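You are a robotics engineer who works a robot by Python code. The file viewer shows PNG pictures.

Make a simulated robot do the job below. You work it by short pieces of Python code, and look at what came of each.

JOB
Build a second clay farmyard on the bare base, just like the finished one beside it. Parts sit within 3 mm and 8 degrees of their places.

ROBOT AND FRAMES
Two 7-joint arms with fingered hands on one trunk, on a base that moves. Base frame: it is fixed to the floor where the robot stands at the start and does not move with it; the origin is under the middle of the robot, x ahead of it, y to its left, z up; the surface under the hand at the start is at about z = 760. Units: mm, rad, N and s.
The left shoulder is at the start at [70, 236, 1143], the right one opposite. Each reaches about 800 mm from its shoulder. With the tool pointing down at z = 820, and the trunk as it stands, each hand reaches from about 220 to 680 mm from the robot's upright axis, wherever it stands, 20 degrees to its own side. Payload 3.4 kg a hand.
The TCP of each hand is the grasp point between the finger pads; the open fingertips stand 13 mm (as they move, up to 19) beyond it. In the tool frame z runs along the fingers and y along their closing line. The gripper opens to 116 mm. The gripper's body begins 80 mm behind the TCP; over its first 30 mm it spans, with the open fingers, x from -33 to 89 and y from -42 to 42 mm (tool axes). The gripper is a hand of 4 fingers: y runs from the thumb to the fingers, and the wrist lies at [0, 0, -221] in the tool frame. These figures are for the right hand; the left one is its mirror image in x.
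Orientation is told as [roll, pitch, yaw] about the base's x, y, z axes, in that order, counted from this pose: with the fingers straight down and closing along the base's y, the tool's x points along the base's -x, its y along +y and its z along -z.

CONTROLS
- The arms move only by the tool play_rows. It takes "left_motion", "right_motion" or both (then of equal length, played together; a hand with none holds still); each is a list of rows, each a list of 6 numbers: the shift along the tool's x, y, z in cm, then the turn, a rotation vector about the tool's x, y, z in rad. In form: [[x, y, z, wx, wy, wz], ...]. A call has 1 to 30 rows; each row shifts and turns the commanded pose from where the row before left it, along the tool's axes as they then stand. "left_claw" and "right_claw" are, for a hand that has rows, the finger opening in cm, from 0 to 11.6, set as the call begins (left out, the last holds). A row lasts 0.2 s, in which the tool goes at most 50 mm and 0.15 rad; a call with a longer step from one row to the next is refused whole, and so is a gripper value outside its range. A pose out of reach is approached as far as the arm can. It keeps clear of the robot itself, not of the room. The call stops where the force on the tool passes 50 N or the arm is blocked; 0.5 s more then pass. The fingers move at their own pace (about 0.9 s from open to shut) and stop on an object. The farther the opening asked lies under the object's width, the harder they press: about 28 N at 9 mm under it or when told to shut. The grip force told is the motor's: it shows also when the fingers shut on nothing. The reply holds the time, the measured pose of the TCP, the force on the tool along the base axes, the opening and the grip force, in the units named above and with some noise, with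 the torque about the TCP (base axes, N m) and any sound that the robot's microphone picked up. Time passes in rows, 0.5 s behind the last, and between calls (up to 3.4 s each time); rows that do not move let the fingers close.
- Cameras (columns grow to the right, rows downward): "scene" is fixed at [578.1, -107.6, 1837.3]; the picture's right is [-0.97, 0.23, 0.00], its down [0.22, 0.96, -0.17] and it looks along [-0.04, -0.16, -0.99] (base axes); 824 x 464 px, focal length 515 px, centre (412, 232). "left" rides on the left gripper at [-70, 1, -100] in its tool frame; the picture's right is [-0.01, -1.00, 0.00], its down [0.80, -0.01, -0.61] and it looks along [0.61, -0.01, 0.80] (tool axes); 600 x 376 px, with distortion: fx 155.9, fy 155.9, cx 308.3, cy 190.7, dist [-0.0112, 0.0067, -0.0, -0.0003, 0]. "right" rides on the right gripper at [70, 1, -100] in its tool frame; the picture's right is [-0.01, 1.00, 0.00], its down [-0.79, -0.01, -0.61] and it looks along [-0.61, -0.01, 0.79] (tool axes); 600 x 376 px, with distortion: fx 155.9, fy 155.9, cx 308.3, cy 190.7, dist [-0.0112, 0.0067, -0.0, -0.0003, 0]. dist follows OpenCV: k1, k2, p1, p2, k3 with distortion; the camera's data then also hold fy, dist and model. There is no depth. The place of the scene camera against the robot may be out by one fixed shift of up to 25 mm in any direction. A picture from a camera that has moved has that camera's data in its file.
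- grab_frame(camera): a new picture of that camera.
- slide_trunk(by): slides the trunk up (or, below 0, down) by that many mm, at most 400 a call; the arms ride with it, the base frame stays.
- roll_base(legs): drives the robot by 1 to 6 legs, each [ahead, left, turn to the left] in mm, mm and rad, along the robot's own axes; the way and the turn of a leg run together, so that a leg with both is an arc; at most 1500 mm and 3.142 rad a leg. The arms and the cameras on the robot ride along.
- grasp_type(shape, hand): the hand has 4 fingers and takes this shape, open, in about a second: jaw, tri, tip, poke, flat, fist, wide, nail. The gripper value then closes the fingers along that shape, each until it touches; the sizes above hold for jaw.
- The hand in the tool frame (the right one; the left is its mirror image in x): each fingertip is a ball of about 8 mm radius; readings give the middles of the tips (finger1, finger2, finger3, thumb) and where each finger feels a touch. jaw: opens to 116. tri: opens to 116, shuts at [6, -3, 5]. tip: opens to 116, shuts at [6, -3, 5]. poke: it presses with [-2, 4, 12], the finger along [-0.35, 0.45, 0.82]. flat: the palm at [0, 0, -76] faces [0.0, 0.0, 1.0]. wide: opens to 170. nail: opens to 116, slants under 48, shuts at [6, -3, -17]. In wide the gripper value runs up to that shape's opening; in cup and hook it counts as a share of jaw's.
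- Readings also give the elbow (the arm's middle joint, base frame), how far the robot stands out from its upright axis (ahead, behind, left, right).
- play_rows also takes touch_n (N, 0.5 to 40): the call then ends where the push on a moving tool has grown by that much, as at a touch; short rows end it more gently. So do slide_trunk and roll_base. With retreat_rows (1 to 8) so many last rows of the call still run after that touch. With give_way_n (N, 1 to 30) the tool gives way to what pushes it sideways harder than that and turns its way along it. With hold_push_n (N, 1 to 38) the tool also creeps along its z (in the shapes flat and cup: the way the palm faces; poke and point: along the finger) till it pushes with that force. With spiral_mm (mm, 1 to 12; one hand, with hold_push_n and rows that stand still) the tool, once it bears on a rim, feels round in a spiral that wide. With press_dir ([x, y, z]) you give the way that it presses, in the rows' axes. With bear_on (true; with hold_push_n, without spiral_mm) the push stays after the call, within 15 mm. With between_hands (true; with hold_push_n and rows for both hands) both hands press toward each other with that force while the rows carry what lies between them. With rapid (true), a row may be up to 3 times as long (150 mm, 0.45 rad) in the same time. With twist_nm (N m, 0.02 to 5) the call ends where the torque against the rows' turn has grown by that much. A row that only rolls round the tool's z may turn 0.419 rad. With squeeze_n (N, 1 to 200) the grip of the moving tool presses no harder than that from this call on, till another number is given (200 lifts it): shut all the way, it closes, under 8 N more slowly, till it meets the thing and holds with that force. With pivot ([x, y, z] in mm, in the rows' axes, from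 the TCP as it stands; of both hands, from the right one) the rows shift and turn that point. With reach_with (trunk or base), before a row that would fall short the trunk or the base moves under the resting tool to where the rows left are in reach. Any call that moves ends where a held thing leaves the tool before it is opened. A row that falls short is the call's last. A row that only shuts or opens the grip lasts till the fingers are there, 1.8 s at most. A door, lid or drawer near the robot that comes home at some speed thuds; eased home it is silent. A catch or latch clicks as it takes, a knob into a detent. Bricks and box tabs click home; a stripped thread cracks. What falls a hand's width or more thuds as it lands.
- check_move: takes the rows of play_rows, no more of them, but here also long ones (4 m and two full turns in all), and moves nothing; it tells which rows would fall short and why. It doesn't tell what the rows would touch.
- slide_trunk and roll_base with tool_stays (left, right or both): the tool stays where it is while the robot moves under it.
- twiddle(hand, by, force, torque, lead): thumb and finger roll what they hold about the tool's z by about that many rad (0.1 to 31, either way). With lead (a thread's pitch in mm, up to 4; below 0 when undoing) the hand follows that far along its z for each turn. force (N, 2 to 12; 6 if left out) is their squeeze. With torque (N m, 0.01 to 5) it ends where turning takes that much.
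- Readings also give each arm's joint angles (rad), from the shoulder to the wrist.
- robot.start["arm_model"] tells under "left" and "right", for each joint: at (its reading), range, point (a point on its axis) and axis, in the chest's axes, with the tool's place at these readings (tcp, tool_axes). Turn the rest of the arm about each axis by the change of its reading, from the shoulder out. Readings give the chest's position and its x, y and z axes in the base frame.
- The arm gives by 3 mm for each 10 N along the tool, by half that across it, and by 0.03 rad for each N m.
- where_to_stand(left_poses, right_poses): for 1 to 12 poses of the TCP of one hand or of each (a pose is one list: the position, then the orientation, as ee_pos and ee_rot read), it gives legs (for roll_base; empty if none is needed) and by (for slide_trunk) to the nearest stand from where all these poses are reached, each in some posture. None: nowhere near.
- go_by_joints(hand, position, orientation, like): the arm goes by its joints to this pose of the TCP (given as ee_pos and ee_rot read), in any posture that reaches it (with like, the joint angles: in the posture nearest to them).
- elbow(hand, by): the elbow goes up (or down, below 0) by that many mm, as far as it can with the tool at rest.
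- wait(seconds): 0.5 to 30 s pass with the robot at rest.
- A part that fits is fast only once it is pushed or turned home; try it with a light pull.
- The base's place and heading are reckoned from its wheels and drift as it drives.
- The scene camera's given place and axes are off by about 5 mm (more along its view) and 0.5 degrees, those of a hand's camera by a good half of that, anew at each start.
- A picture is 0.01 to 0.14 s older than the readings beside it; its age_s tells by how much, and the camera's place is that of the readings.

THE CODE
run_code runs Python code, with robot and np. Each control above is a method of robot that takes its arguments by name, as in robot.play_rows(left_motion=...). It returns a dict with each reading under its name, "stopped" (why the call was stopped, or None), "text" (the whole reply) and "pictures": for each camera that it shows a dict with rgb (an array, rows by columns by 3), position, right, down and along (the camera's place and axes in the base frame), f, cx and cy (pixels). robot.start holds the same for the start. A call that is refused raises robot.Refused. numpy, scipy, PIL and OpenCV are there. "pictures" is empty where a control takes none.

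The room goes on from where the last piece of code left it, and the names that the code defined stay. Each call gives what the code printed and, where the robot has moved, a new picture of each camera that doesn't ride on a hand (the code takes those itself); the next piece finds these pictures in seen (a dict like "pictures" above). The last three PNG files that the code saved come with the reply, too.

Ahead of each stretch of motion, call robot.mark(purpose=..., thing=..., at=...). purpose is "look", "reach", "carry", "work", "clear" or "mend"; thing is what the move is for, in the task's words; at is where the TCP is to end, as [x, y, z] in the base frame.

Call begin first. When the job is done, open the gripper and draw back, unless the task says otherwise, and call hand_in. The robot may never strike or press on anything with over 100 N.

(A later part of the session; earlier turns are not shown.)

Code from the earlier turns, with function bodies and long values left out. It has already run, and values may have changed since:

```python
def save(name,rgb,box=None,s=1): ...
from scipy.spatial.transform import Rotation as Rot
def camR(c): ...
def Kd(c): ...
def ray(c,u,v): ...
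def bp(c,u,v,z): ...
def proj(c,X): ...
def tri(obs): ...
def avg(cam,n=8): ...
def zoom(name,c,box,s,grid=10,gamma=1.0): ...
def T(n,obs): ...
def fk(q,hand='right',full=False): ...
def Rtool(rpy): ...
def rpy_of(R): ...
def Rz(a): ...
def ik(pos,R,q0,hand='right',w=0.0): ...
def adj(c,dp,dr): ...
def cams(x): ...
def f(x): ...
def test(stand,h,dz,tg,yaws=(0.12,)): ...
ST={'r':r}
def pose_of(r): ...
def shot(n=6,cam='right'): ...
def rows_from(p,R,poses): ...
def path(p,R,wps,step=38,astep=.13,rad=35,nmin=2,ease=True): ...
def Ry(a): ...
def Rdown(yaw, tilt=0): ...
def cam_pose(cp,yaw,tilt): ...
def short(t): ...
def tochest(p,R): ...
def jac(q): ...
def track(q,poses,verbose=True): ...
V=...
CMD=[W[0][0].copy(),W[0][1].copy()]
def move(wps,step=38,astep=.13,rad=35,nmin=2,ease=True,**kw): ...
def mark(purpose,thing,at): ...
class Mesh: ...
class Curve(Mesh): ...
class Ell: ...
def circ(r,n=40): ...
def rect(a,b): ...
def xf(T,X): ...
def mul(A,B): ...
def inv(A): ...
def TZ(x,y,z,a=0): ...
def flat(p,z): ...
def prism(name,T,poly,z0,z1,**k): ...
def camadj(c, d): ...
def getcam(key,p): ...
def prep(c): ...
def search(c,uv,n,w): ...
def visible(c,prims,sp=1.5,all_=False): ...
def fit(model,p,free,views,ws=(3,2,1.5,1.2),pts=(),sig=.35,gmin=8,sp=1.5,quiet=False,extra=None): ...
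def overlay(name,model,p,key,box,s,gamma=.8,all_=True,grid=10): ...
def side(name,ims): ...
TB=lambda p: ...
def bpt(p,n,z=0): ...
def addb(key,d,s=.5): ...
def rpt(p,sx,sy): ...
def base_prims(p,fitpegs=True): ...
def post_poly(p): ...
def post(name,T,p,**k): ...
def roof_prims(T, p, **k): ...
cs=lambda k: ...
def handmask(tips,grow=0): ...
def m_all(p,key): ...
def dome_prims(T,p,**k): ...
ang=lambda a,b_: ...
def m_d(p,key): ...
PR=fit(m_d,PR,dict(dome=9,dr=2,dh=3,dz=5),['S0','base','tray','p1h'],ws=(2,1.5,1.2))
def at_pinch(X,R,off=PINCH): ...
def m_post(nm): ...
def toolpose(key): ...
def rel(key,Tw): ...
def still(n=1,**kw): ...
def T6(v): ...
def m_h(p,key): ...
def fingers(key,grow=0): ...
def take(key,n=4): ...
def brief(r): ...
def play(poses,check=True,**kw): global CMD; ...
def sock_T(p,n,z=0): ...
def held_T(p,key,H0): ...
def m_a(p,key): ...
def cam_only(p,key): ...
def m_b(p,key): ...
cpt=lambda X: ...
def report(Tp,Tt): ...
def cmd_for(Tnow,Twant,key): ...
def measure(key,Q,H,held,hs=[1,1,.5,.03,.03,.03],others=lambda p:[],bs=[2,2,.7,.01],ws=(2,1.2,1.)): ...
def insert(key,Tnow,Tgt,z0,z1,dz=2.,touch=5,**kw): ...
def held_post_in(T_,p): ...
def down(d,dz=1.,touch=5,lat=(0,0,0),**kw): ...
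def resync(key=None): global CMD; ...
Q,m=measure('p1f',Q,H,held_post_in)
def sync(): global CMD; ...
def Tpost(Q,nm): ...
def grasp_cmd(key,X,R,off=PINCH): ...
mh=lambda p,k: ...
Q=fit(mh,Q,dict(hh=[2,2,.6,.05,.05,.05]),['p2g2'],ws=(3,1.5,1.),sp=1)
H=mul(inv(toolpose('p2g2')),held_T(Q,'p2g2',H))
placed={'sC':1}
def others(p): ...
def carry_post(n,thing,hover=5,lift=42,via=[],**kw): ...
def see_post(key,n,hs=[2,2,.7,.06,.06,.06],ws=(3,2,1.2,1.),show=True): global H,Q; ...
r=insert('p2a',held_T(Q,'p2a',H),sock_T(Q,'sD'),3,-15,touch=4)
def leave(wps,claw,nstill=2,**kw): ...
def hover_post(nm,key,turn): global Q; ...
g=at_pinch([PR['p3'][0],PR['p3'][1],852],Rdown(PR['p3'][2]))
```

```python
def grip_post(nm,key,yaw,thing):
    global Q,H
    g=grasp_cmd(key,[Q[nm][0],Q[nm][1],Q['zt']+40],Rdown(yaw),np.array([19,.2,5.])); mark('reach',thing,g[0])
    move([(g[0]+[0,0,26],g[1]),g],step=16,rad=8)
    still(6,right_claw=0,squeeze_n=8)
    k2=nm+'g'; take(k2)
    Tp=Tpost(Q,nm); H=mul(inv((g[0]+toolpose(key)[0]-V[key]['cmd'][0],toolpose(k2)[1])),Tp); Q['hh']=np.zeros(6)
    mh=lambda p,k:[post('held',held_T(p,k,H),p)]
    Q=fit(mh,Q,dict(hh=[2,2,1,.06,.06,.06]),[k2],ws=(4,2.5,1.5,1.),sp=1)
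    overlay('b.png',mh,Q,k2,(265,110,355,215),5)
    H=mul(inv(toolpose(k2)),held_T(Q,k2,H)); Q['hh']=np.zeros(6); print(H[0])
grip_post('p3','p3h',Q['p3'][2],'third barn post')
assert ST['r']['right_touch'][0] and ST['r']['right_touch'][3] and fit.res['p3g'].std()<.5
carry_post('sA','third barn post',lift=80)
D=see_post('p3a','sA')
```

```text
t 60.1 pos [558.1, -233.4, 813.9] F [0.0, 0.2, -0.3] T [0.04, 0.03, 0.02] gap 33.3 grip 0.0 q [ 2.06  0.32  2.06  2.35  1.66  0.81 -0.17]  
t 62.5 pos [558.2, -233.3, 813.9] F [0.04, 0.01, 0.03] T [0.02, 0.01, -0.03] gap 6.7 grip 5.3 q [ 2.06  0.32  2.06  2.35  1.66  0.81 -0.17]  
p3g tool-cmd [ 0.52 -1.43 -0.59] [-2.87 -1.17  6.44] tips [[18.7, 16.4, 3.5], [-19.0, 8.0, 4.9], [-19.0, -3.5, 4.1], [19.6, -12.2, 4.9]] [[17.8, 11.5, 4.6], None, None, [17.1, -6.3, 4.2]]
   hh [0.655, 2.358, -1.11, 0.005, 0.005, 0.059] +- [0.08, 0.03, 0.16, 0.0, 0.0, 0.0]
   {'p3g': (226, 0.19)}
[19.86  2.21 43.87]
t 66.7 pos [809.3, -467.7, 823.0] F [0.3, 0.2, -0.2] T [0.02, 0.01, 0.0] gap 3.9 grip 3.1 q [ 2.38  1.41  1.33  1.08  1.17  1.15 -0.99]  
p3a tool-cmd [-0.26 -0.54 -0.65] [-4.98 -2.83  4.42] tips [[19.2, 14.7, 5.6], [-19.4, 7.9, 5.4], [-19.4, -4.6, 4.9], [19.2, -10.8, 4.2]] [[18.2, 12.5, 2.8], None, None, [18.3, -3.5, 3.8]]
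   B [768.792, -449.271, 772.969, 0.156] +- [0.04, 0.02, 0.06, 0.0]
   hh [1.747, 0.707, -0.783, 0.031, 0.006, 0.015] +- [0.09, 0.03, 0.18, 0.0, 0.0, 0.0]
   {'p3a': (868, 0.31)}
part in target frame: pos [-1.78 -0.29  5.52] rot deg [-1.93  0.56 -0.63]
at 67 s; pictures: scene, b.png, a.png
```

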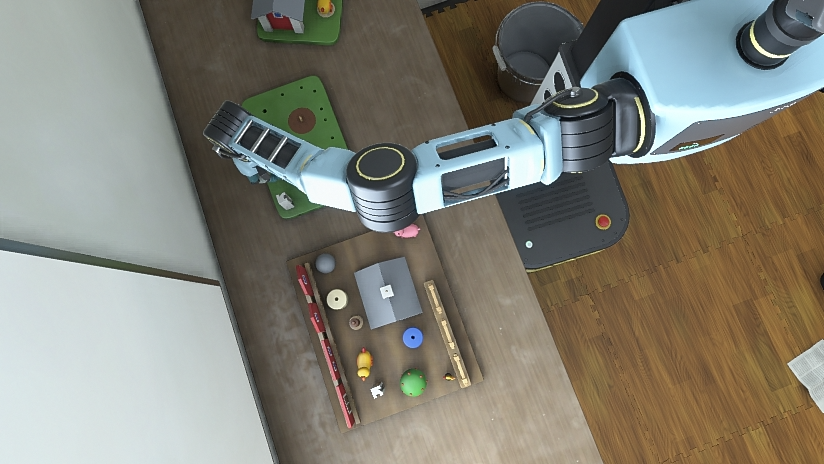

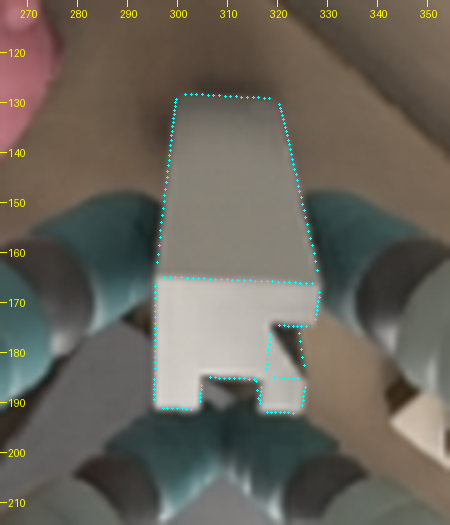

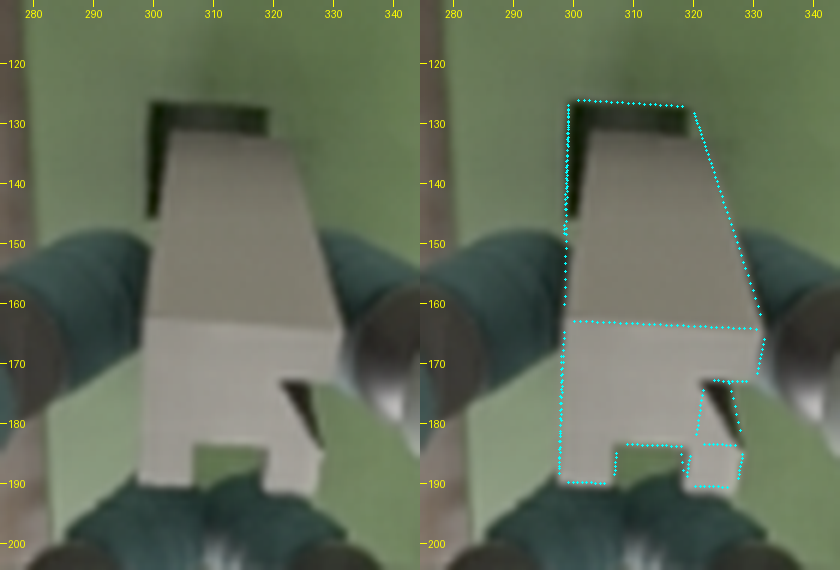

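```python
def refit(key,pts3,held,hs=[3,3,1.,.2,.2,.2],ws=(1.5,1.,1.)):
    global Q,H
    pts=[((lambda p,X=X:xf(held_T(p,key,H),X)),key,np.array(uv,float),.6) for X,uv in pts3]
    Q=fit(lambda p,k:[],Q,dict(hh=hs),[],ws=(1,),pts=pts,quiet=True)
    H=mul(inv(toolpose(key)),held_T(Q,key,H)); Q['hh']=np.zeros(6)
    Q,m=measure(key,Q,H,held,hs=[1,1,1,.05,.05,.05],others=others,ws=ws)
    return m
m=refit('p3a',[([-9,-9,0],(302.5,131)),([-9,9,0],(323,132)),([-9,-9,68],(298.3,162.5)),([-9,9,68],(331.8,164.3)),([9,-9,68],(297.3,190.3)),([9,9,68],(326.7,191.5))],held_post_in)
overlay('a.png',m,Q,'p3a',(275,110,345,205),7,gamma=.7)
H=mul(inv(toolpose('p3a')),held_T(Q,'p3a',H)); Q['hh']=np.zeros(6)
D=report(held_T(Q,'p3a',H),sock_T(Q,'sA')); print(H[0])
```

```text
B [768.886, -449.299, 773.032, 0.155] +- [0.04, 0.02, 0.05, 0.0]
   hh [-0.843, 0.112, 1.183, 0.001, -0.0, 0.009] +- [0.09, 0.04, 0.18, 0.0, 0.0, 0.0]
   {'p3a': (860, 0.28)}
part in target frame: pos [2.98 2.96 4.74] rot deg [ 0.83 -2.89 -0.81]
[16.93  4.56 43.88]
at 67 s; pictures: a.png
```

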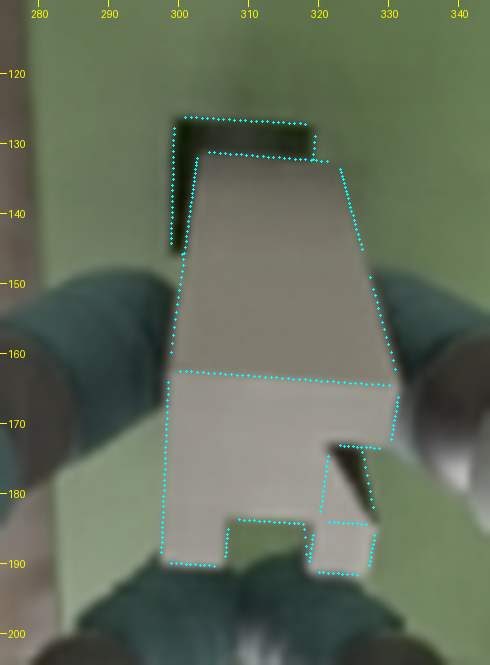

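```python
g=cmd_for(held_T(Q,'p3a',H),sock_T(Q,'sA',2.5),'p3a'); move([g],step=6,astep=.05,nmin=3)
D=see_post('p3b','sA',ws=(1.5,1.,1))
if np.abs(D[0][:2]).max()<1.6:
    r=insert('p3b',held_T(Q,'p3b',H),sock_T(Q,'sA'),1.8,-13,touch=3)
    if r['stopped']: sync()
    D=see_post('p3c','sA',ws=(1.5,1.,1))
```

```text
t 67.7 pos [810.3, -466.7, 820.9] F [-0.4, -0.1, -0.2] T [0.0, 0.02, 0.02] gap 3.8 grip 3.9 q [ 2.38  1.39  1.36  1.11  1.13  1.09 -0.99]  
p3b tool-cmd [-0.64 -0.78  0.31] [ 1.08  3.64 -0.3 ] tips [[19.2, 14.7, 5.6], [-19.4, 7.9, 5.4], [-19.4, -4.6, 4.9], [18.5, -11.0, 4.5]] [[17.8, 11.0, 2.8], None, None, [17.9, -4.2, 4.5]]
   B [768.331, -449.165, 773.308, 0.154] +- [0.04, 0.02, 0.05, 0.0]
   hh [-0.09, -0.026, 0.189, 0.001, -0.003, -0.001] +- [0.09, 0.04, 0.18, 0.0, 0.0, 0.0]
   {'p3b': (848, 0.26)}
part in target frame: pos [0.21 0.1  2.85] rot deg [ 0.25 -0.6  -0.14]
t 70.4 pos [811.4, -467.1, 807.2] F [0.1, 0.5, -0.5] T [0.0, -0.02, 0.03] gap 4.6 grip 5.6 q [ 2.38  1.4   1.4   1.1   1.1   1.04 -0.97] STOPPED stopped in row 10 (right hand): the force on the tool changed by as much as was asked; the commanded pose now lies on the row's line, as far along as the tool got {'stopped in row 10 (right hand)': "the force on the tool changed by as much as was asked; the commanded pose now lies on the row's line, as far along as the tool got"}
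   sync [0.93 0.32 3.83]
p3c tool-cmd [-0.61 -0.38 -0.85] [-1.32  2.43 -2.18] tips [[18.6, 14.5, 4.3], [-19.3, 6.6, 4.9], [-18.8, -3.4, 4.5], [19.7, -9.5, 4.0]] [[17.4, 12.1, 2.6], None, None, [18.2, -3.4, 4.0]]
   B [768.284, -448.095, 772.862, 0.156] +- [0.0387, 0.0201, 0.0435, 0.0003]
   hh [0.276, -0.035, -0.264, -0.005, 0.008, -0.004] +- [0.1, 0.05, 0.17, 0.0, 0.0, 0.0]
   {'p3c': (905, 0.3)}
part in target frame: pos [-1.28 -0.72 -9.53] rot deg [ 0.19  0.6  -0.04]
at 70 s; pictures: scene, a.png
```

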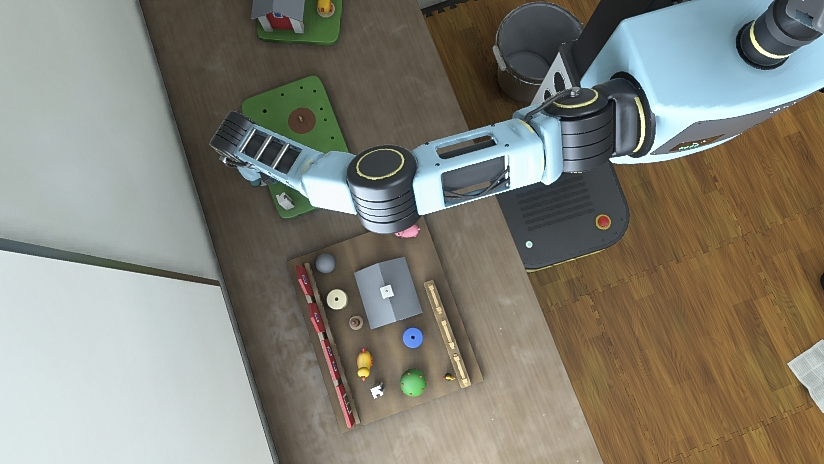

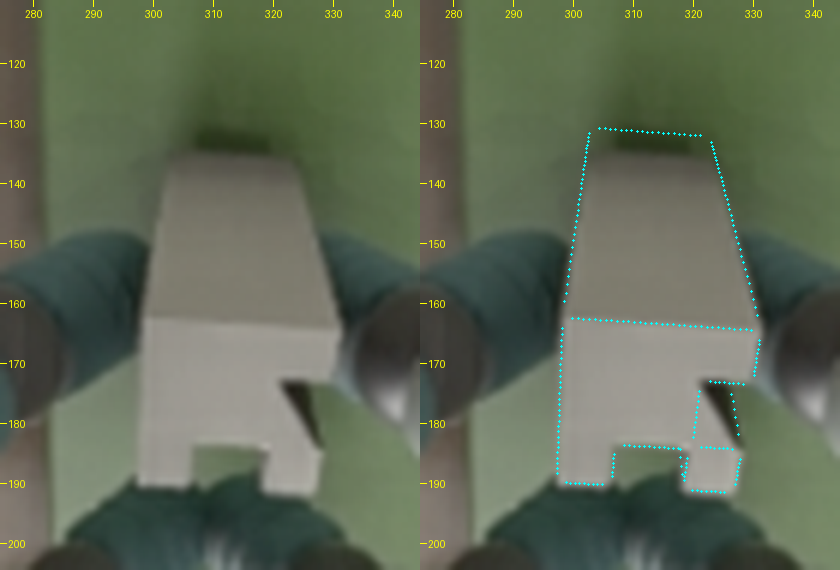

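```python
placed['sA']=1
PR['p4']=np.array([686.5,5,1.65])
g=at_pinch([686.5,5,854],Rdown(1.65))
mark('clear','third barn post',CMD[0]+[0,0,60])
still(1,right_claw=3.4)
mark('reach','fourth barn post',g[0]-[0,0,44])
move([(CMD[0]+[0,0,72],CMD[1]),(np.array([700,-280,885.]),Rdown(1.7)),(g[0]+[0,0,20],g[1]),g],rad=[26,80,20],step=42)
hover_post('p4','p4h',0)
save('r.png',V['p4h']['rgb'],None,2)
```

```text
t 71.9 pos [811.5, -467.0, 807.2] F [0.11, 0.14, 0.02] T [-0.02, 0.01, -0.03] gap 33.6 grip 0.1 q [ 2.38  1.4   1.4   1.1   1.1   1.04 -0.97]  
t 75.8 pos [684.0, 23.9, 858.4] F [0.7, -0.7, -0.2] T [-0.01, 0.0, -0.06] gap 33.1 grip 0.1 q [1.84 0.35 2.06 1.23 1.09 1.14 0.15]  
p4h tool-cmd [-1.88 -1.84 -1.69] [-8.34 -1.73  5.98] tips [[19.4, 24.6, 5.8], [-18.9, 25.3, 5.4], [-19.7, -24.6, 4.9], [19.1, -25.0, 4.8]] None
   p4 [685.48, 6.335, 1.724] +- [0.06, 0.21, 0.01]
   zt 767.817 +- 0.54
   {'p4h': (83, 0.25)}
at 76 s; pictures: scene, a.png, r.png
```

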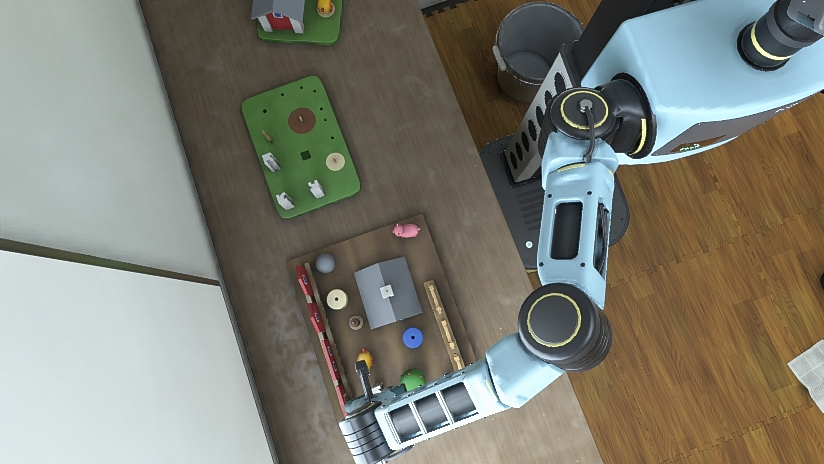

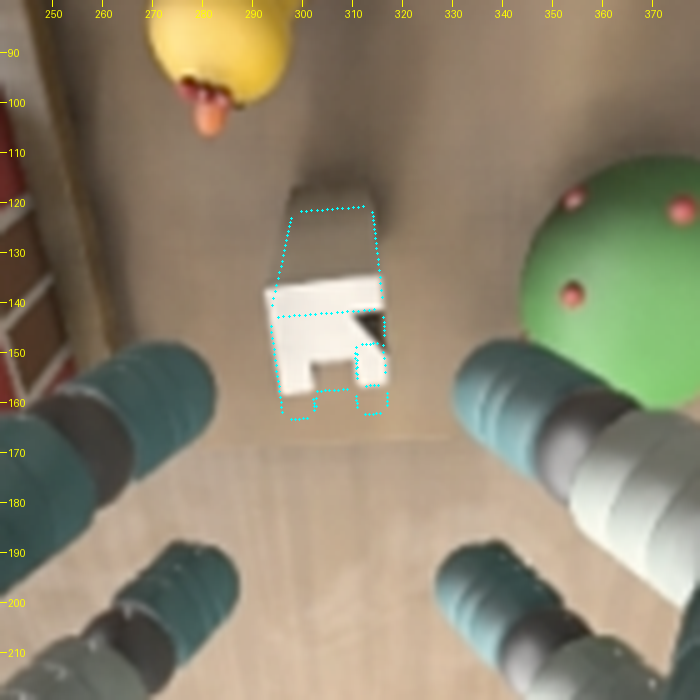

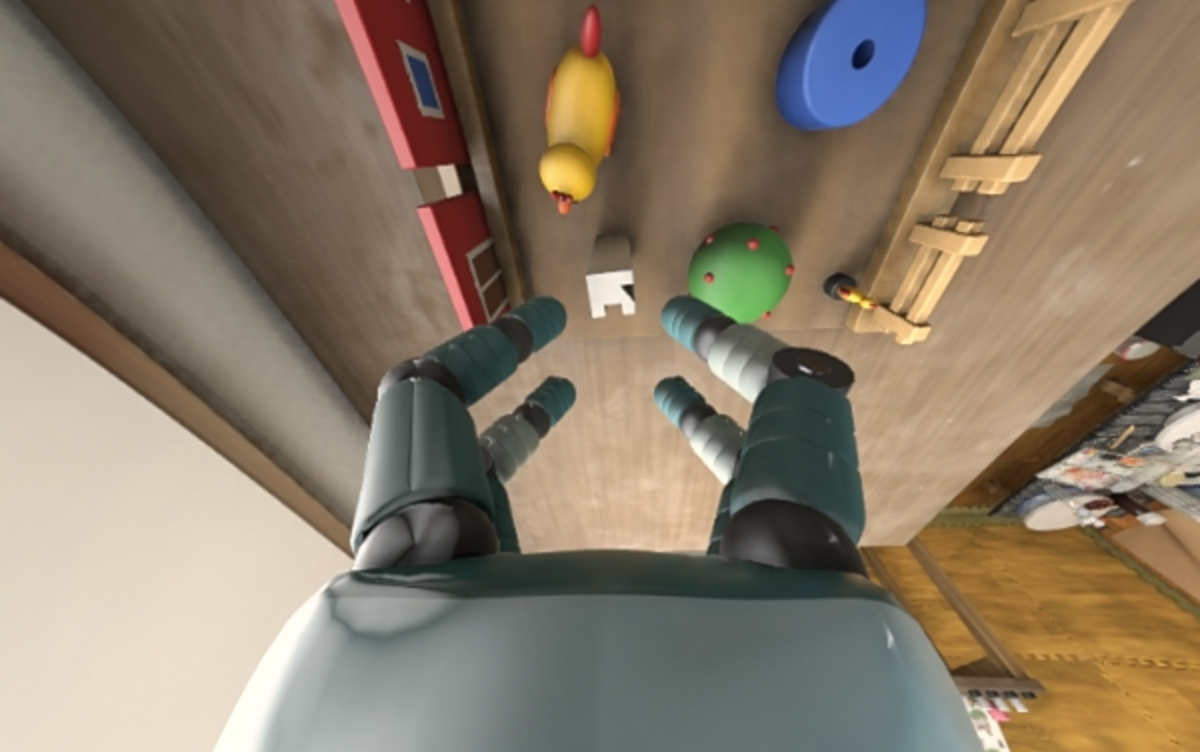

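```python
nm='p4'
pts=[((lambda p,X=X:xf(Tpost(p,'p4'),X)),'p4h',np.array(uv,float),.6) for X,uv in [([-9,-9,68],(292.5,137.2)),([-9,9,68],(315.7,134.5)),([9,-9,68],(295.6,158.6)),([9,9,68],(317,156.3))]]
Q=fit(lambda p,k:[],PR,dict(p4=[9,9,.2],zt=1.),[],ws=(1,),pts=pts)
Q=fit(m_post('p4'),Q,dict(p4=[2,2,.1],zt=1.),['p4h'],ws=(1.5,1.),sp=1,gmin=4)
overlay('a.png',m_post('p4'),Q,'p4h',(270,100,340,180),6)
assert np.median(np.abs(fit.res['p4h']))<.25
grip_post('p4','p4h',Q['p4'][2],'fourth barn post')
```

```text
p4 [686.289, 0.552, 1.749] +- [0.25, 0.43, 0.02]
   zt 769.734 +- 0.92
   {'pts': (4, 0.25)}
   p4 [686.248, 1.16, 1.752] +- [0.04, 0.14, 0.01]
   zt 768.02 +- 0.38
   {'p4h': (156, 0.21)}
t 77.4 pos [683.0, 21.7, 813.6] F [-1.4, -0.7, -0.2] T [-0.03, -0.01, 0.02] gap 33.1 grip 0.0 q [1.76 0.4  2.15 1.2  1.13 1.06 0.04]  
t 79.9 pos [683.0, 22.0, 813.8] F [0.23, -0.04, 0.19] T [0.0, 0.02, 0.02] gap 8.5 grip 5.4 q [1.76 0.4  2.15 1.2  1.13 1.06 0.04]  
p4g tool-cmd [-2.95 -1.59 -1.86] [-5.28  3.23 -1.02] tips [[19.2, 14.4, 4.2], [-18.8, 6.2, 4.0], [-19.3, -5.8, 4.0], [19.3, -14.4, 5.7]] [[17.8, 9.7, 4.7], None, None, [18.0, -9.7, 5.2]]
   hh [-0.144, -0.297, -1.583, -0.004, 0.015, 0.037] +- [0.09, 0.04, 0.16, 0.0, 0.0, 0.0]
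   {'p4g': (226, 0.22)}
[19.82 -0.41 43.35]
at 80 s; pictures: scene, a.png, b.png
```

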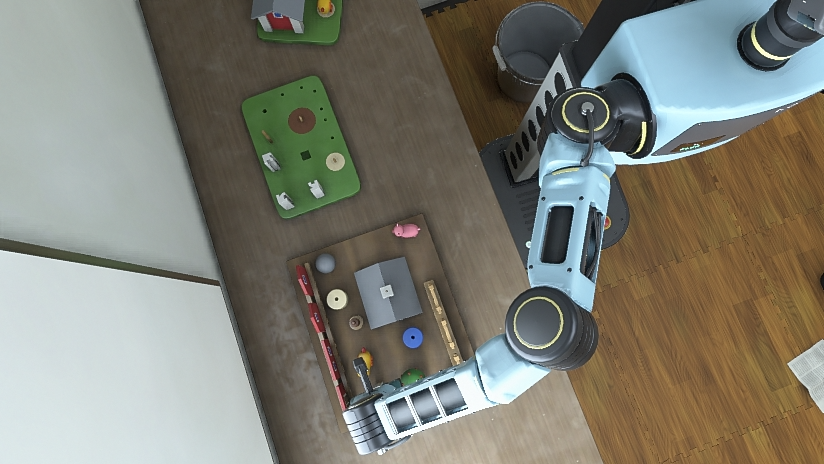

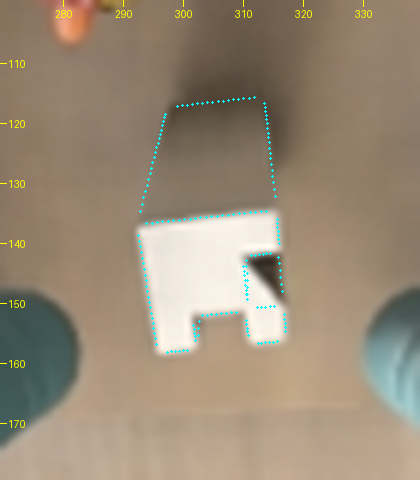

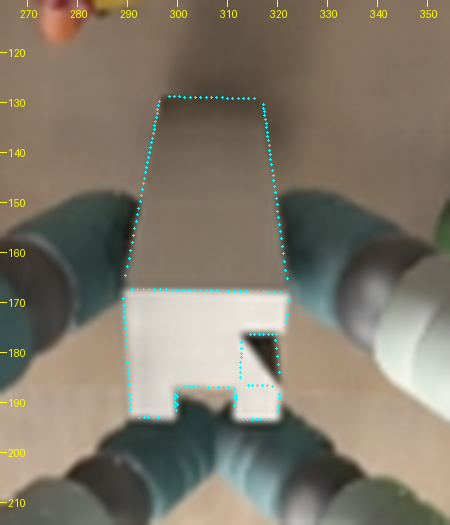

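```python
sync()
carry_post('sB','fourth barn post',lift=82,hover=6)
D=see_post('p4a','sB')
```

```text
sync [-0.37 -0.3  -1.24]
t 85.2 pos [761.9, -493.1, 824.9] F [0.6, 0.3, -0.2] T [-0.02, -0.02, 0.0] gap 8.5 grip 8.0 q [2.22 1.34 1.41 1.37 1.34 1.13 0.36]  
p4a tool-cmd [ 0.56 -1.71  0.92] [-5.74 -3.79  2.4 ] tips [[19.2, 14.4, 4.2], [-18.7, 6.0, 3.3], [-19.3, -4.5, 3.3], [19.1, -14.8, 4.2]] [[18.0, 9.4, 4.9], None, None, [17.9, -8.5, 4.0]]
   B [768.196, -449.834, 773.174, 0.156] +- [0.0236, 0.0229, 0.035, 0.0002]
   hh [0.09, 0.337, -0.59, 0.019, -0.009, -0.002] +- [0.08, 0.04, 0.15, 0.0, 0.0, 0.0]
   {'p4a': (915, 0.28)}
part in target frame: pos [ 1.12 -1.08  7.61] rot deg [-1.46 -0.69  0.13]
at 85 s; pictures: scene, a.png
```

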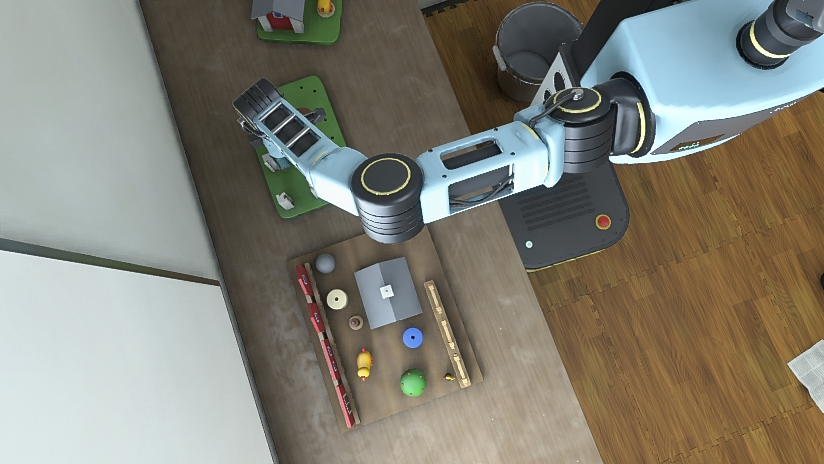

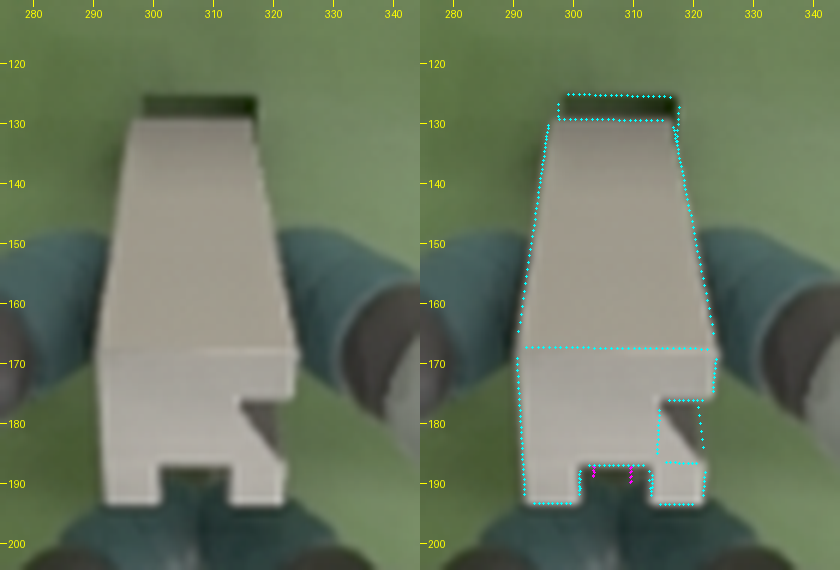

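```python
r=insert('p4a',held_T(Q,'p4a',H),sock_T(Q,'sB'),3.5,-14,touch=4)
if r['stopped']: sync()
D=see_post('p4b','sB',ws=(1.5,1.,1),show=False)
zoom('a.png',V['p1h'],(310,155,600,255),5.5,gamma=.8)
zoom('b.png',V['R1'],(40,0,200,155),7,gamma=.8)
zoom('c.png',V['p4h'],(150,0,290,190),6,gamma=.8)
```

```text
t 88.2 pos [760.0, -494.4, 807.3] F [0.4, -0.5, 1.0] T [-0.06, 0.02, 0.01] gap 7.8 grip 8.0 q [2.23 1.4  1.43 1.3  1.33 1.13 0.37] STOPPED stopped in row 11 (right hand): the force on the tool changed by as much as was asked; the commanded pose now lies on the row's line, as far along as the tool got {'stopped in row 11 (right hand)': "the force on the tool changed by as much as was asked; the commanded pose now lies on the row's line, as far along as the tool got"}
   sync [ 0.77 -0.32  4.6 ]
p4b tool-cmd [-1.26 -2.56  1.19] [-3.61  2.07  3.48] tips [[19.5, 11.8, 4.2], [-18.7, 6.0, 3.3], [-19.3, -4.5, 3.3], [19.4, -12.8, 4.6]] [[18.8, 9.4, 2.9], None, None, [18.3, -7.9, 4.2]]
   B [767.417, -449.87, 773.997, 0.155] +- [0.0197, 0.0198, 0.027, 0.0002]
   hh [1.023, 0.676, -2.53, -0.011, 0.005, 0.022] +- [0.13, 0.05, 0.21, 0.0, 0.0, 0.01]
   {'p4b': (937, 0.34)}
part in target frame: pos [-1.85  0.02 -7.26] rot deg [ 0.83  0.63 -1.08]
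at 88 s; pictures: scene, a.png, b.png, c.png
```

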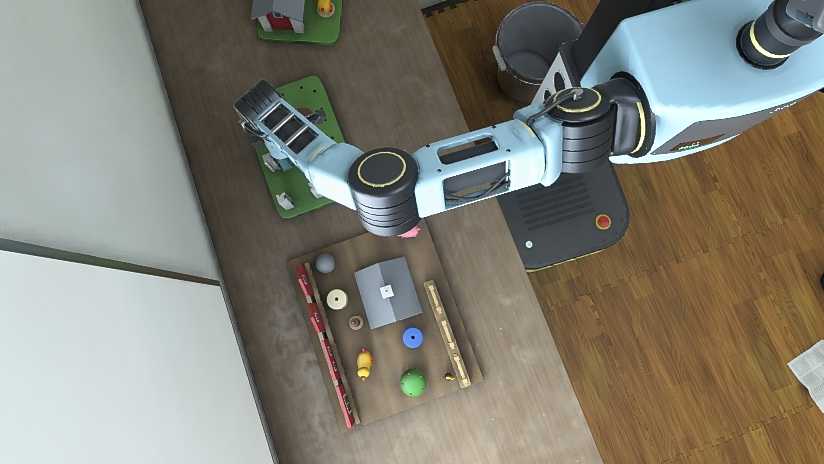

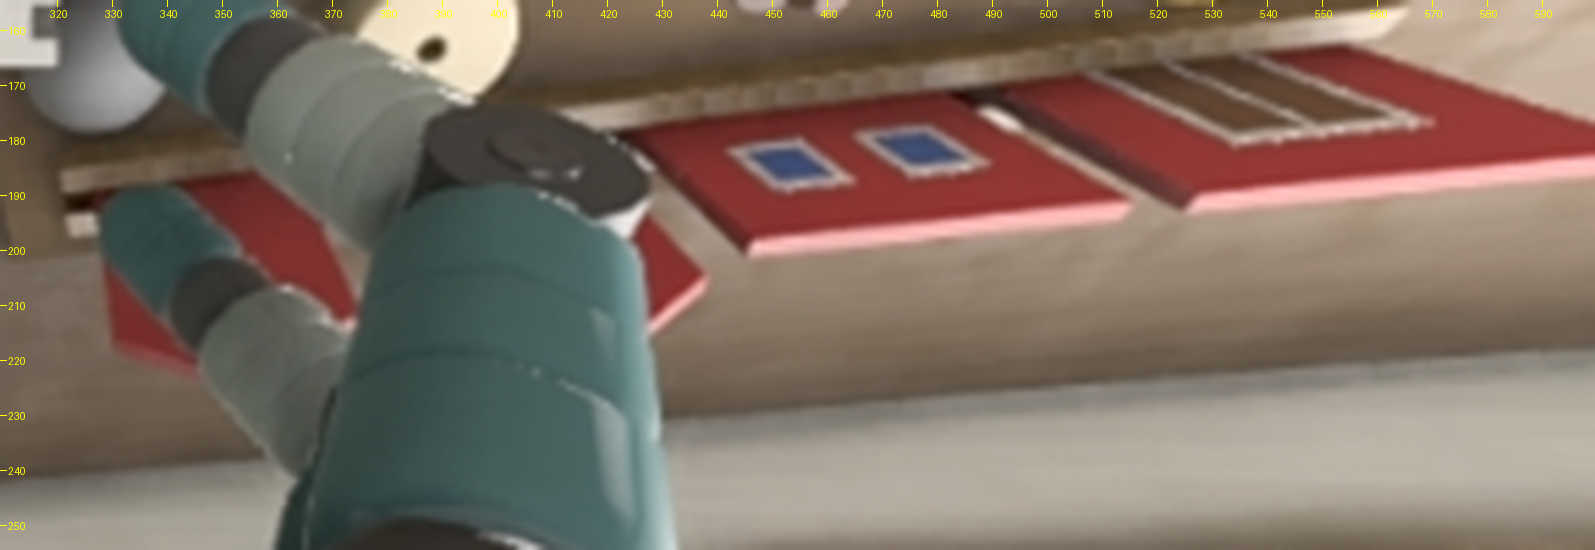

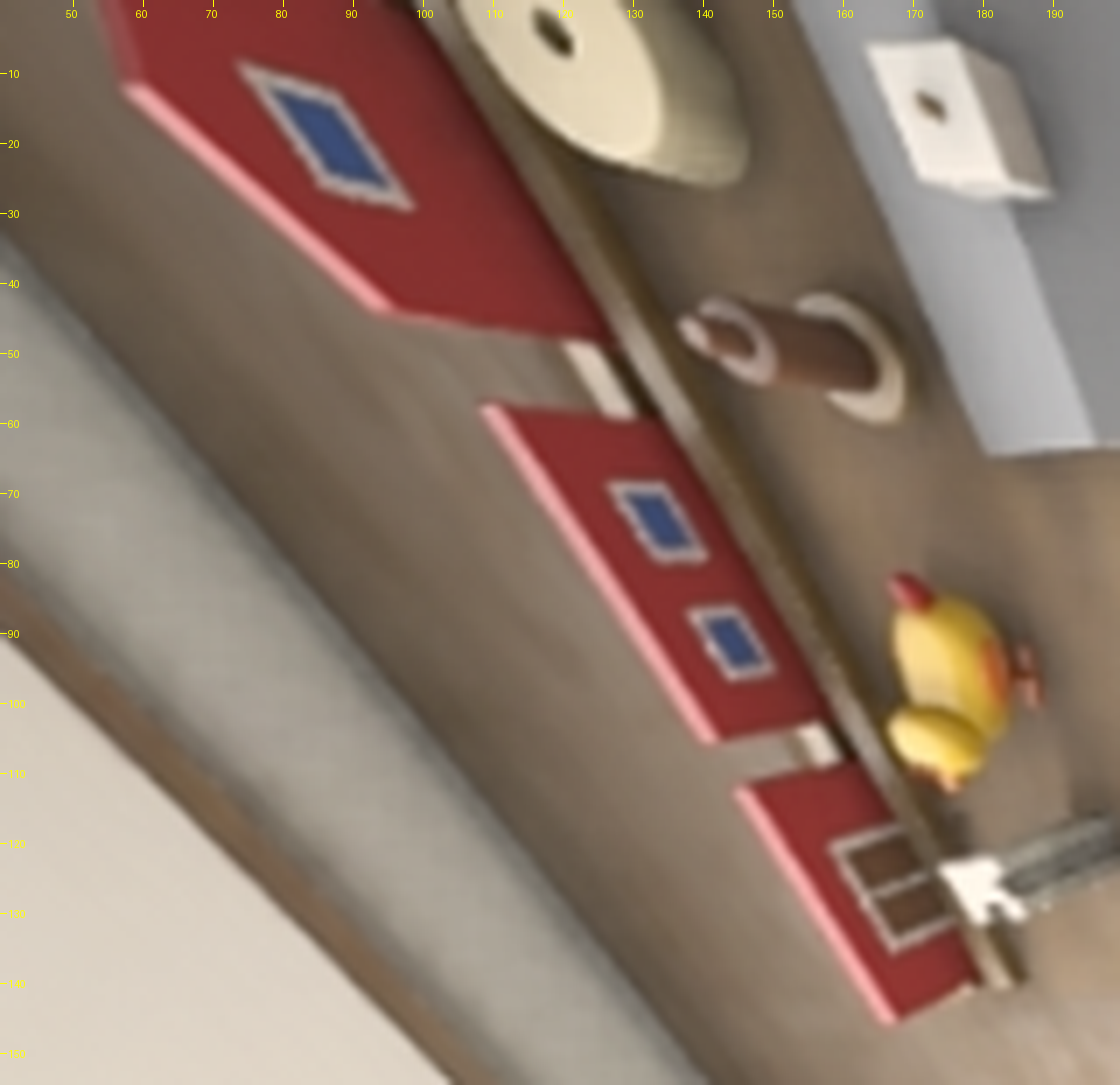

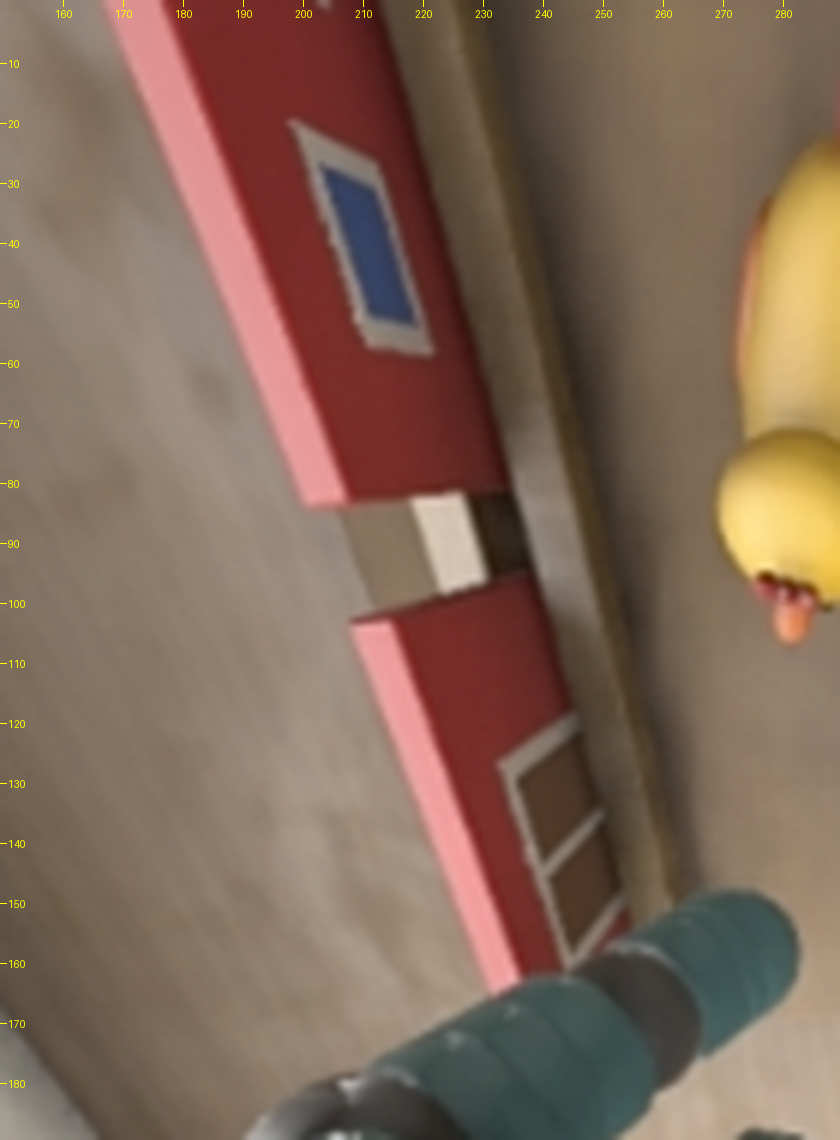

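```python
def post_top(name,T_,p,z0=14,**k):
    m=prism(name,T_,post_poly(p),z0,p['ph'],**k); n=12; m.skip=set((min(i,(i+1)%n),max(i,(i+1)%n)) for i in range(n))|{(n+7,n+8),(n+8,n+9)}
    e0=m.edges; m.edges=lambda o:[e for e in e0(o) if e not in m.skip]; return m
Q['hh']=np.zeros(6)
Q,m=measure('p4b',Q,H,lambda T_,p:[post_top('held',T_,p)],hs=[2,2,3,.05,.05,.05],others=others,ws=(2,1.5,1.,1.))
report(held_T(Q,'p4b',H),sock_T(Q,'sB'))
side('a.png',[zoom(None,V['p4b'],(275,110,345,205),7,gamma=.7),overlay(None,m,Q,'p4b',(275,110,345,205),7,gamma=.7)])
```

```text
B [767.419, -449.868, 774.0, 0.155] +- [0.0194, 0.0197, 0.0268, 0.0002]
   hh [-2.08, 0.649, 1.609, 0.017, -0.028, 0.001] +- [0.17, 0.05, 0.17, 0.0, 0.0, 0.0]
   {'p4b': (962, 0.3)}
part in target frame: pos [ 1.23  0.2  -8.89] rot deg [-0.09 -1.04 -1.2 ]
at 88 s; pictures: a.png
```

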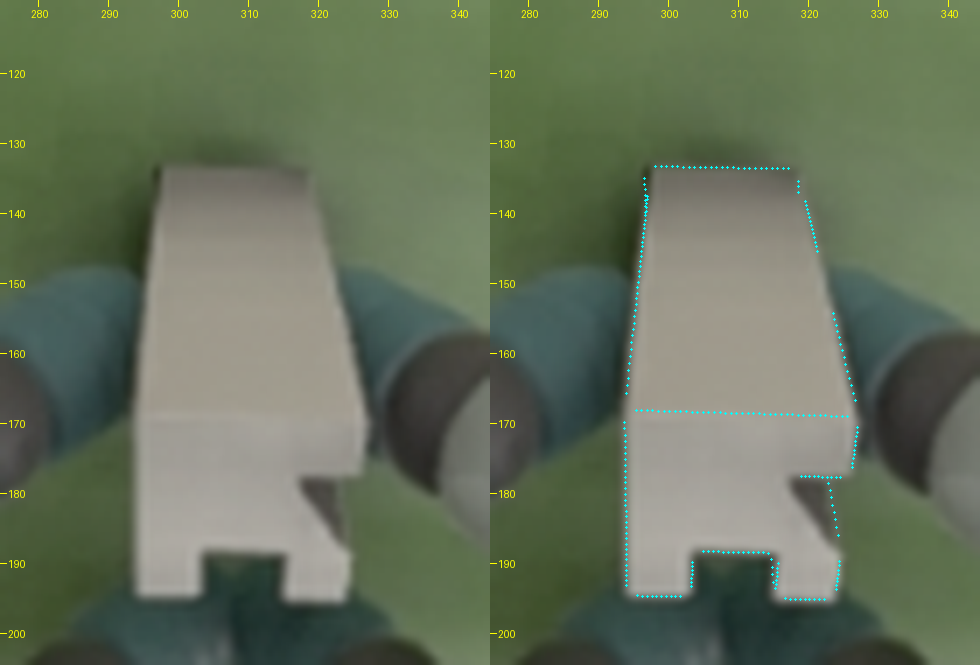

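```python
placed['sB']=1
E={}
E['w3a']=T('w3 near',[(cs('R1'),110.3,57.3),(cs('p1h'),445.5,198)]);E['w3b']=T('w3 far',[(cs('R1'),142.3,105.5),(cs('p1h'),515,191.3),(cs('p4h'),207.7,83)])
E['w4a']=T('w4 near',[(cs('R1'),146.5,111.7),(cs('p1h'),526.7,190),(cs('p4h'),215.3,102.8)]);E['w4b']=T('w4 far',[(cs('R1'),168,145.5),(cs('tray'),255.2,255.5)])
E['g2e']=T('g2 far eave',[(cs('R1'),96,44.3),(cs('p1h'),437.5,204.5)]);E['g2a']=T('g2 apex',[(cs('R1'),60,11.3),(cs('S0'),313.2,316.5)])
E['g1a']=T('g1 apex',[(cs('tray'),196,109),(cs('S0'),300.7,278)]);E['g1e']=T('g1 far eave',[(cs('tray'),213.5,133.5),(cs('S0'),308,294.3)]);E['g1n']=T('g1 near eave',[(cs('tray'),196,79),(cs('S0'),298.5,264.5)])
T('win',[(cs('R1'),133.3,74),(cs('p1h'),453.5,184.3)]);T('win',[(cs('R1'),143.7,91.5),(cs('p1h'),477.3,182),(cs('p4h'),210.3,40.3)]);T('gwin',[(cs('R1'),86,19),(cs('S0'),316,316.5)])
T('rack',[(cs('tray'),209,76.5),(cs('p1h'),322,197)]);T('rack',[(cs('tray'),227.5,76),(cs('p1h'),321,185.5)])
```

```text
w3 near [ 767.49 -112.16  826.71] [[0.3, 0.0], [0.0, 0.2]]
w3 far [756.53 -35.71 828.01] [[-0.3, -0.3], [0.1, -0.2], [0.2, 0.9]]
w4 near [754.81 -23.68 827.81] [[-0.3, -0.3], [0.0, -0.3], [0.2, 0.9]]
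w4 far [744.23  53.5  828.06] [[0.0, -0.0], [-0.0, 0.0]]
g2 far eave [ 769.61 -127.5   836.22] [[0.2, 0.0], [0.0, 0.1]]
g2 apex [ 771.66 -157.12  855.76] [[0.3, 0.5], [-0.0, -0.2]]
g1 apex [ 781.65 -232.35  856.4 ] [[0.3, 0.3], [-0.1, -0.2]]
g1 far eave [ 778.57 -201.96  835.39] [[1.0, 0.8], [-0.6, -0.4]]
g1 near eave [ 784.32 -260.77  840.21] [[0.2, 0.4], [-0.1, -0.2]]
win [762.03 -88.75 804.33] [[0.1, -0.0], [0.0, 0.2]]
win [758.5  -59.51 805.13] [[-0.2, -0.4], [0.1, 0.3], [0.9, 1.4]]
gwin [ 772.37 -157.18  824.65] [[0.1, 0.2], [-0.0, -0.1]]
rack [ 802.59 -267.74  778.18] [[0.0, 0.0], [-0.0, 0.0]]
rack [ 772.7  -270.62  786.44] [[0.0, 0.0], [-0.0, 0.0]]
at 88 s; pictures: none, as the robot has not moved
```

```python
# wall frame: x along the wall, y = outward (painted) normal, z up, origin at the middle of the foot
XZ=(np.zeros(3),np.array([[1,0,0],[0,0,-1],[0,1,0.]]))
def wall_prims(kind,T_,p,z0=0,deco=True,**k):
    t=p['wt']/2
    if kind[0]=='g': w=p['gw']/2; poly=np.array([(-w,z0),(w,z0),(w,p['ge']),(0,p['ga']),(-w,p['ge'])])
    else: w=p['lw']/2; poly=np.array([(-w,z0),(w,z0),(w,p['lh']),(-w,p['lh'])])
    m=prism(kind,mul(T_,XZ),poly,-t,t,**k); pr=[m]
    if z0>0:
        n=len(poly); skip={(0,1),(n,n+1),(0,n),(1,n+1)}; e0=m.edges; m.edges=lambda o:[e for e in e0(o) if e not in skip]
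    if deco:
        f=k.get('fit',True)
        def sq(cx,cz,a,b_): q=rect(a,b_)+[cx,cz]; return Curve('win',xf(T_,np.c_[q[:,0],np.full(4,t+.3),q[:,1]]),fit=f)
        if kind[0]=='g': pr+=[sq(0,p['gwz'],p['gwa'],p['gwa']),sq(0,p['gwz'],p['gwb'],p['gwb'])]
        elif kind=='w3':
            for s_ in(-1,1): pr+=[sq(s_*p['lwx'],p['lwz'],p['lwa'],p['lwa']),sq(s_*p['lwx'],p['lwz'],p['lwb'],p['lwb'])]
    return pr
PR.update(wt=5.,gw=58.,ge=66.,ga=86.5,lw=77.5,lh=58.,gwz=54.5,gwa=18.,gwb=12.,lwx=15.,lwz=35.,lwa=17.,lwb=11.5)
ya=np.arctan2(*(E['w4b']-E['w3a'])[1::-1]); nb=np.array([np.sin(ya),-np.cos(ya)])*2.5; print(ya)
PR['zt']=769.3
for n,c in dict(g1=E['g1a'][:2],g2=E['g2a'][:2],w3=(E['w3a']+E['w3b'])[:2]/2,w4=(E['w4a']+E['w4b'])[:2]/2).items(): PR[n]=np.r_[c+nb,ya,0.]
def Twall(p,n): v=p[n]; return (np.array([v[0],v[1],p['zt']]),Rz(v[2])@Rot.from_rotvec([v[3],0,0]).as_matrix())
def m_w(p,key):
    pr=[]
    for n in('g1','g2','w3','w4'): pr+=wall_prims(n,Twall(p,n),p,z0=14)
    return pr
fr=dict(wt=1,gw=3,ge=3,ga=3,lw=3,lh=3,gwz=3,gwa=3,gwb=3,lwx=3,lwz=3,lwa=3,lwb=3,d_p4h=[.7,.7,.7,2,2,2],**{n:[3,3,.05,.04] for n in('g1','g2','w3','w4')})
V['p1h']['mask']=handmask([[19,26,5],[-19,26,5],[-19,-26,5],[19,-26,5]],-1)
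PR=fit(m_w,PR,fr,['S0','tray','R1','p1h','p4h'],ws=(2,1.3,1.),sp=2)
side('a.png',[overlay(None,m_w,PR,'tray',(185,70,275,262),5),overlay(None,m_w,PR,'R1',(45,0,185,160),6)])
```

```text
1.7102866018011995
   wt 5.237 +- 0.0336
   gw 58.073 +- 0.12
   ge 68.059 +- 0.17
   ga 85.857 +- 0.2
   lw 78.158 +- 0.12
   lh 58.504 +- 0.09
   gwz 54.928 +- 0.16
   gwa 18.664 +- 0.18
   gwb 12.387 +- 0.21
   lwx 16.496 +- 0.07
   lwz 35.517 +- 0.12
   lwa 15.501 +- 0.11
   lwb 15.492 +- 0.11
   d_p4h [0.284, 0.808, 0.617, -1.588, -1.383, -0.958] +- [0.33, 0.3, 0.36, 1.49, 1.55, 1.27]
   g1 [784.076, -232.097, 1.703, 0.009] +- [0.36, 0.08, 0.0, 0.01]
   g2 [774.698, -156.523, 1.695, 0.001] +- [0.37, 0.08, 0.01, 0.01]
   w3 [763.353, -73.197, 1.7, 0.014] +- [0.15, 0.08, 0.0, 0.0]
   w4 [752.237, 16.102, 1.697, 0.011] +- [0.18, 0.15, 0.0, 0.0]
   {'S0': (241, 0.31), 'tray': (244, 0.23), 'R1': (345, 0.21), 'p1h': (392, 0.22), 'p4h': (331, 0.15)}
at 88 s; pictures: a.png
```

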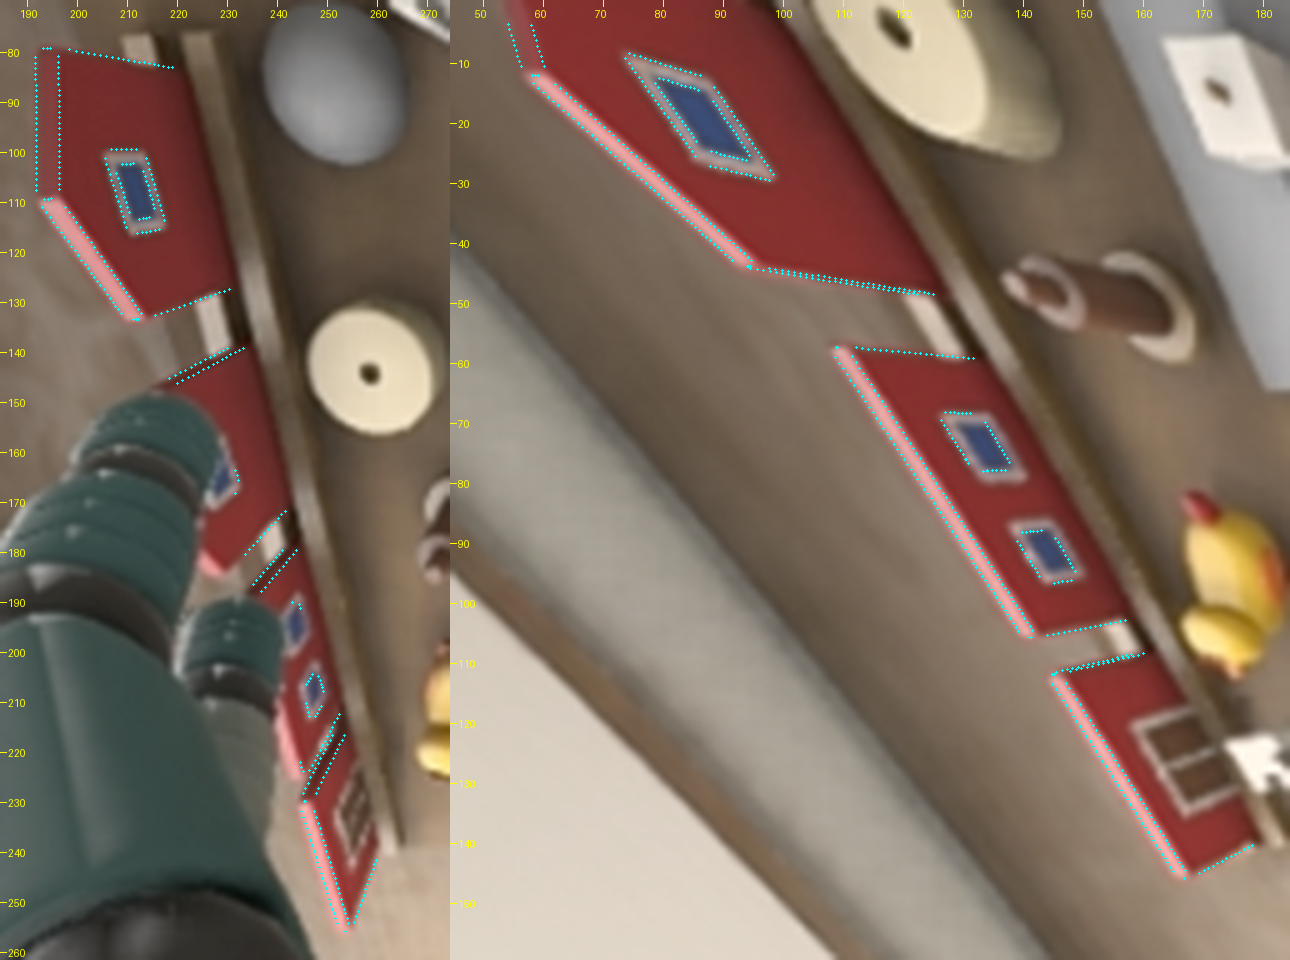

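```python
PR.update(lwa=18.,lwb=12.,gwa=18.3,gwb=12.,wt=5.1,gw=58.,lw=78.,lh=58.2,ge=68.,ga=86.)
MID=np.array([0,0,5.])
g=at_pinch([PR['g1'][0],PR['g1'][1],PR['zt']+94],Rdown(PR['g1'][2]-np.pi),MID)
mark('clear','fourth barn post',CMD[0]+[0,0,60])
still(1,right_claw=3.2)
mark('reach','first gable wall',g[0]-[0,0,28])
move([(CMD[0]+[0,0,76],CMD[1]),(g[0]+[0,0,14],g[1]),g],rad=[28,14],step=36)
take('g1h')
def m_wall(nm):
    return lambda p,key: wall_prims(nm,Twall(p,nm),p,z0=14)
Q=fit(m_wall('g1'),PR,dict(g1=[3,3,.05,.02],zt=1.),['g1h'],ws=(3,2,1.2,1.),sp=1)
overlay('a.png',m_wall('g1'),Q,'g1h',(250,90,370,250),5)
save('r.png',V['g1h']['rgb'],None,2)
```

```text
t 89.7 pos [760.0, -494.2, 807.1] F [0.13, -0.42, 0.0] T [0.02, -0.02, -0.01] gap 34.2 grip 0.0 q [2.23 1.4  1.43 1.3  1.33 1.13 0.37]  
t 93.7 pos [783.8, -232.3, 867.7] F [-0.2, 1.0, 0.4] T [-0.01, 0.01, -0.01] gap 34.1 grip 0.1 q [1.88 0.78 1.77 1.41 1.26 1.2  2.56]  
g1h tool-cmd [-2.82 -0.58 -0.62] [-5.8   2.81  2.49] tips [[19.3, 24.0, 4.7], [-18.6, 23.7, 4.2], [-19.1, -25.0, 4.1], [18.3, -24.2, 4.5]] None
   g1 [782.642, -231.366, 1.698, 0.004] +- [0.16, 0.21, 0.0, 0.0]
   zt 769.159 +- 0.41
   {'g1h': (193, 0.2)}
at 94 s; pictures: scene, a.png, r.png
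```

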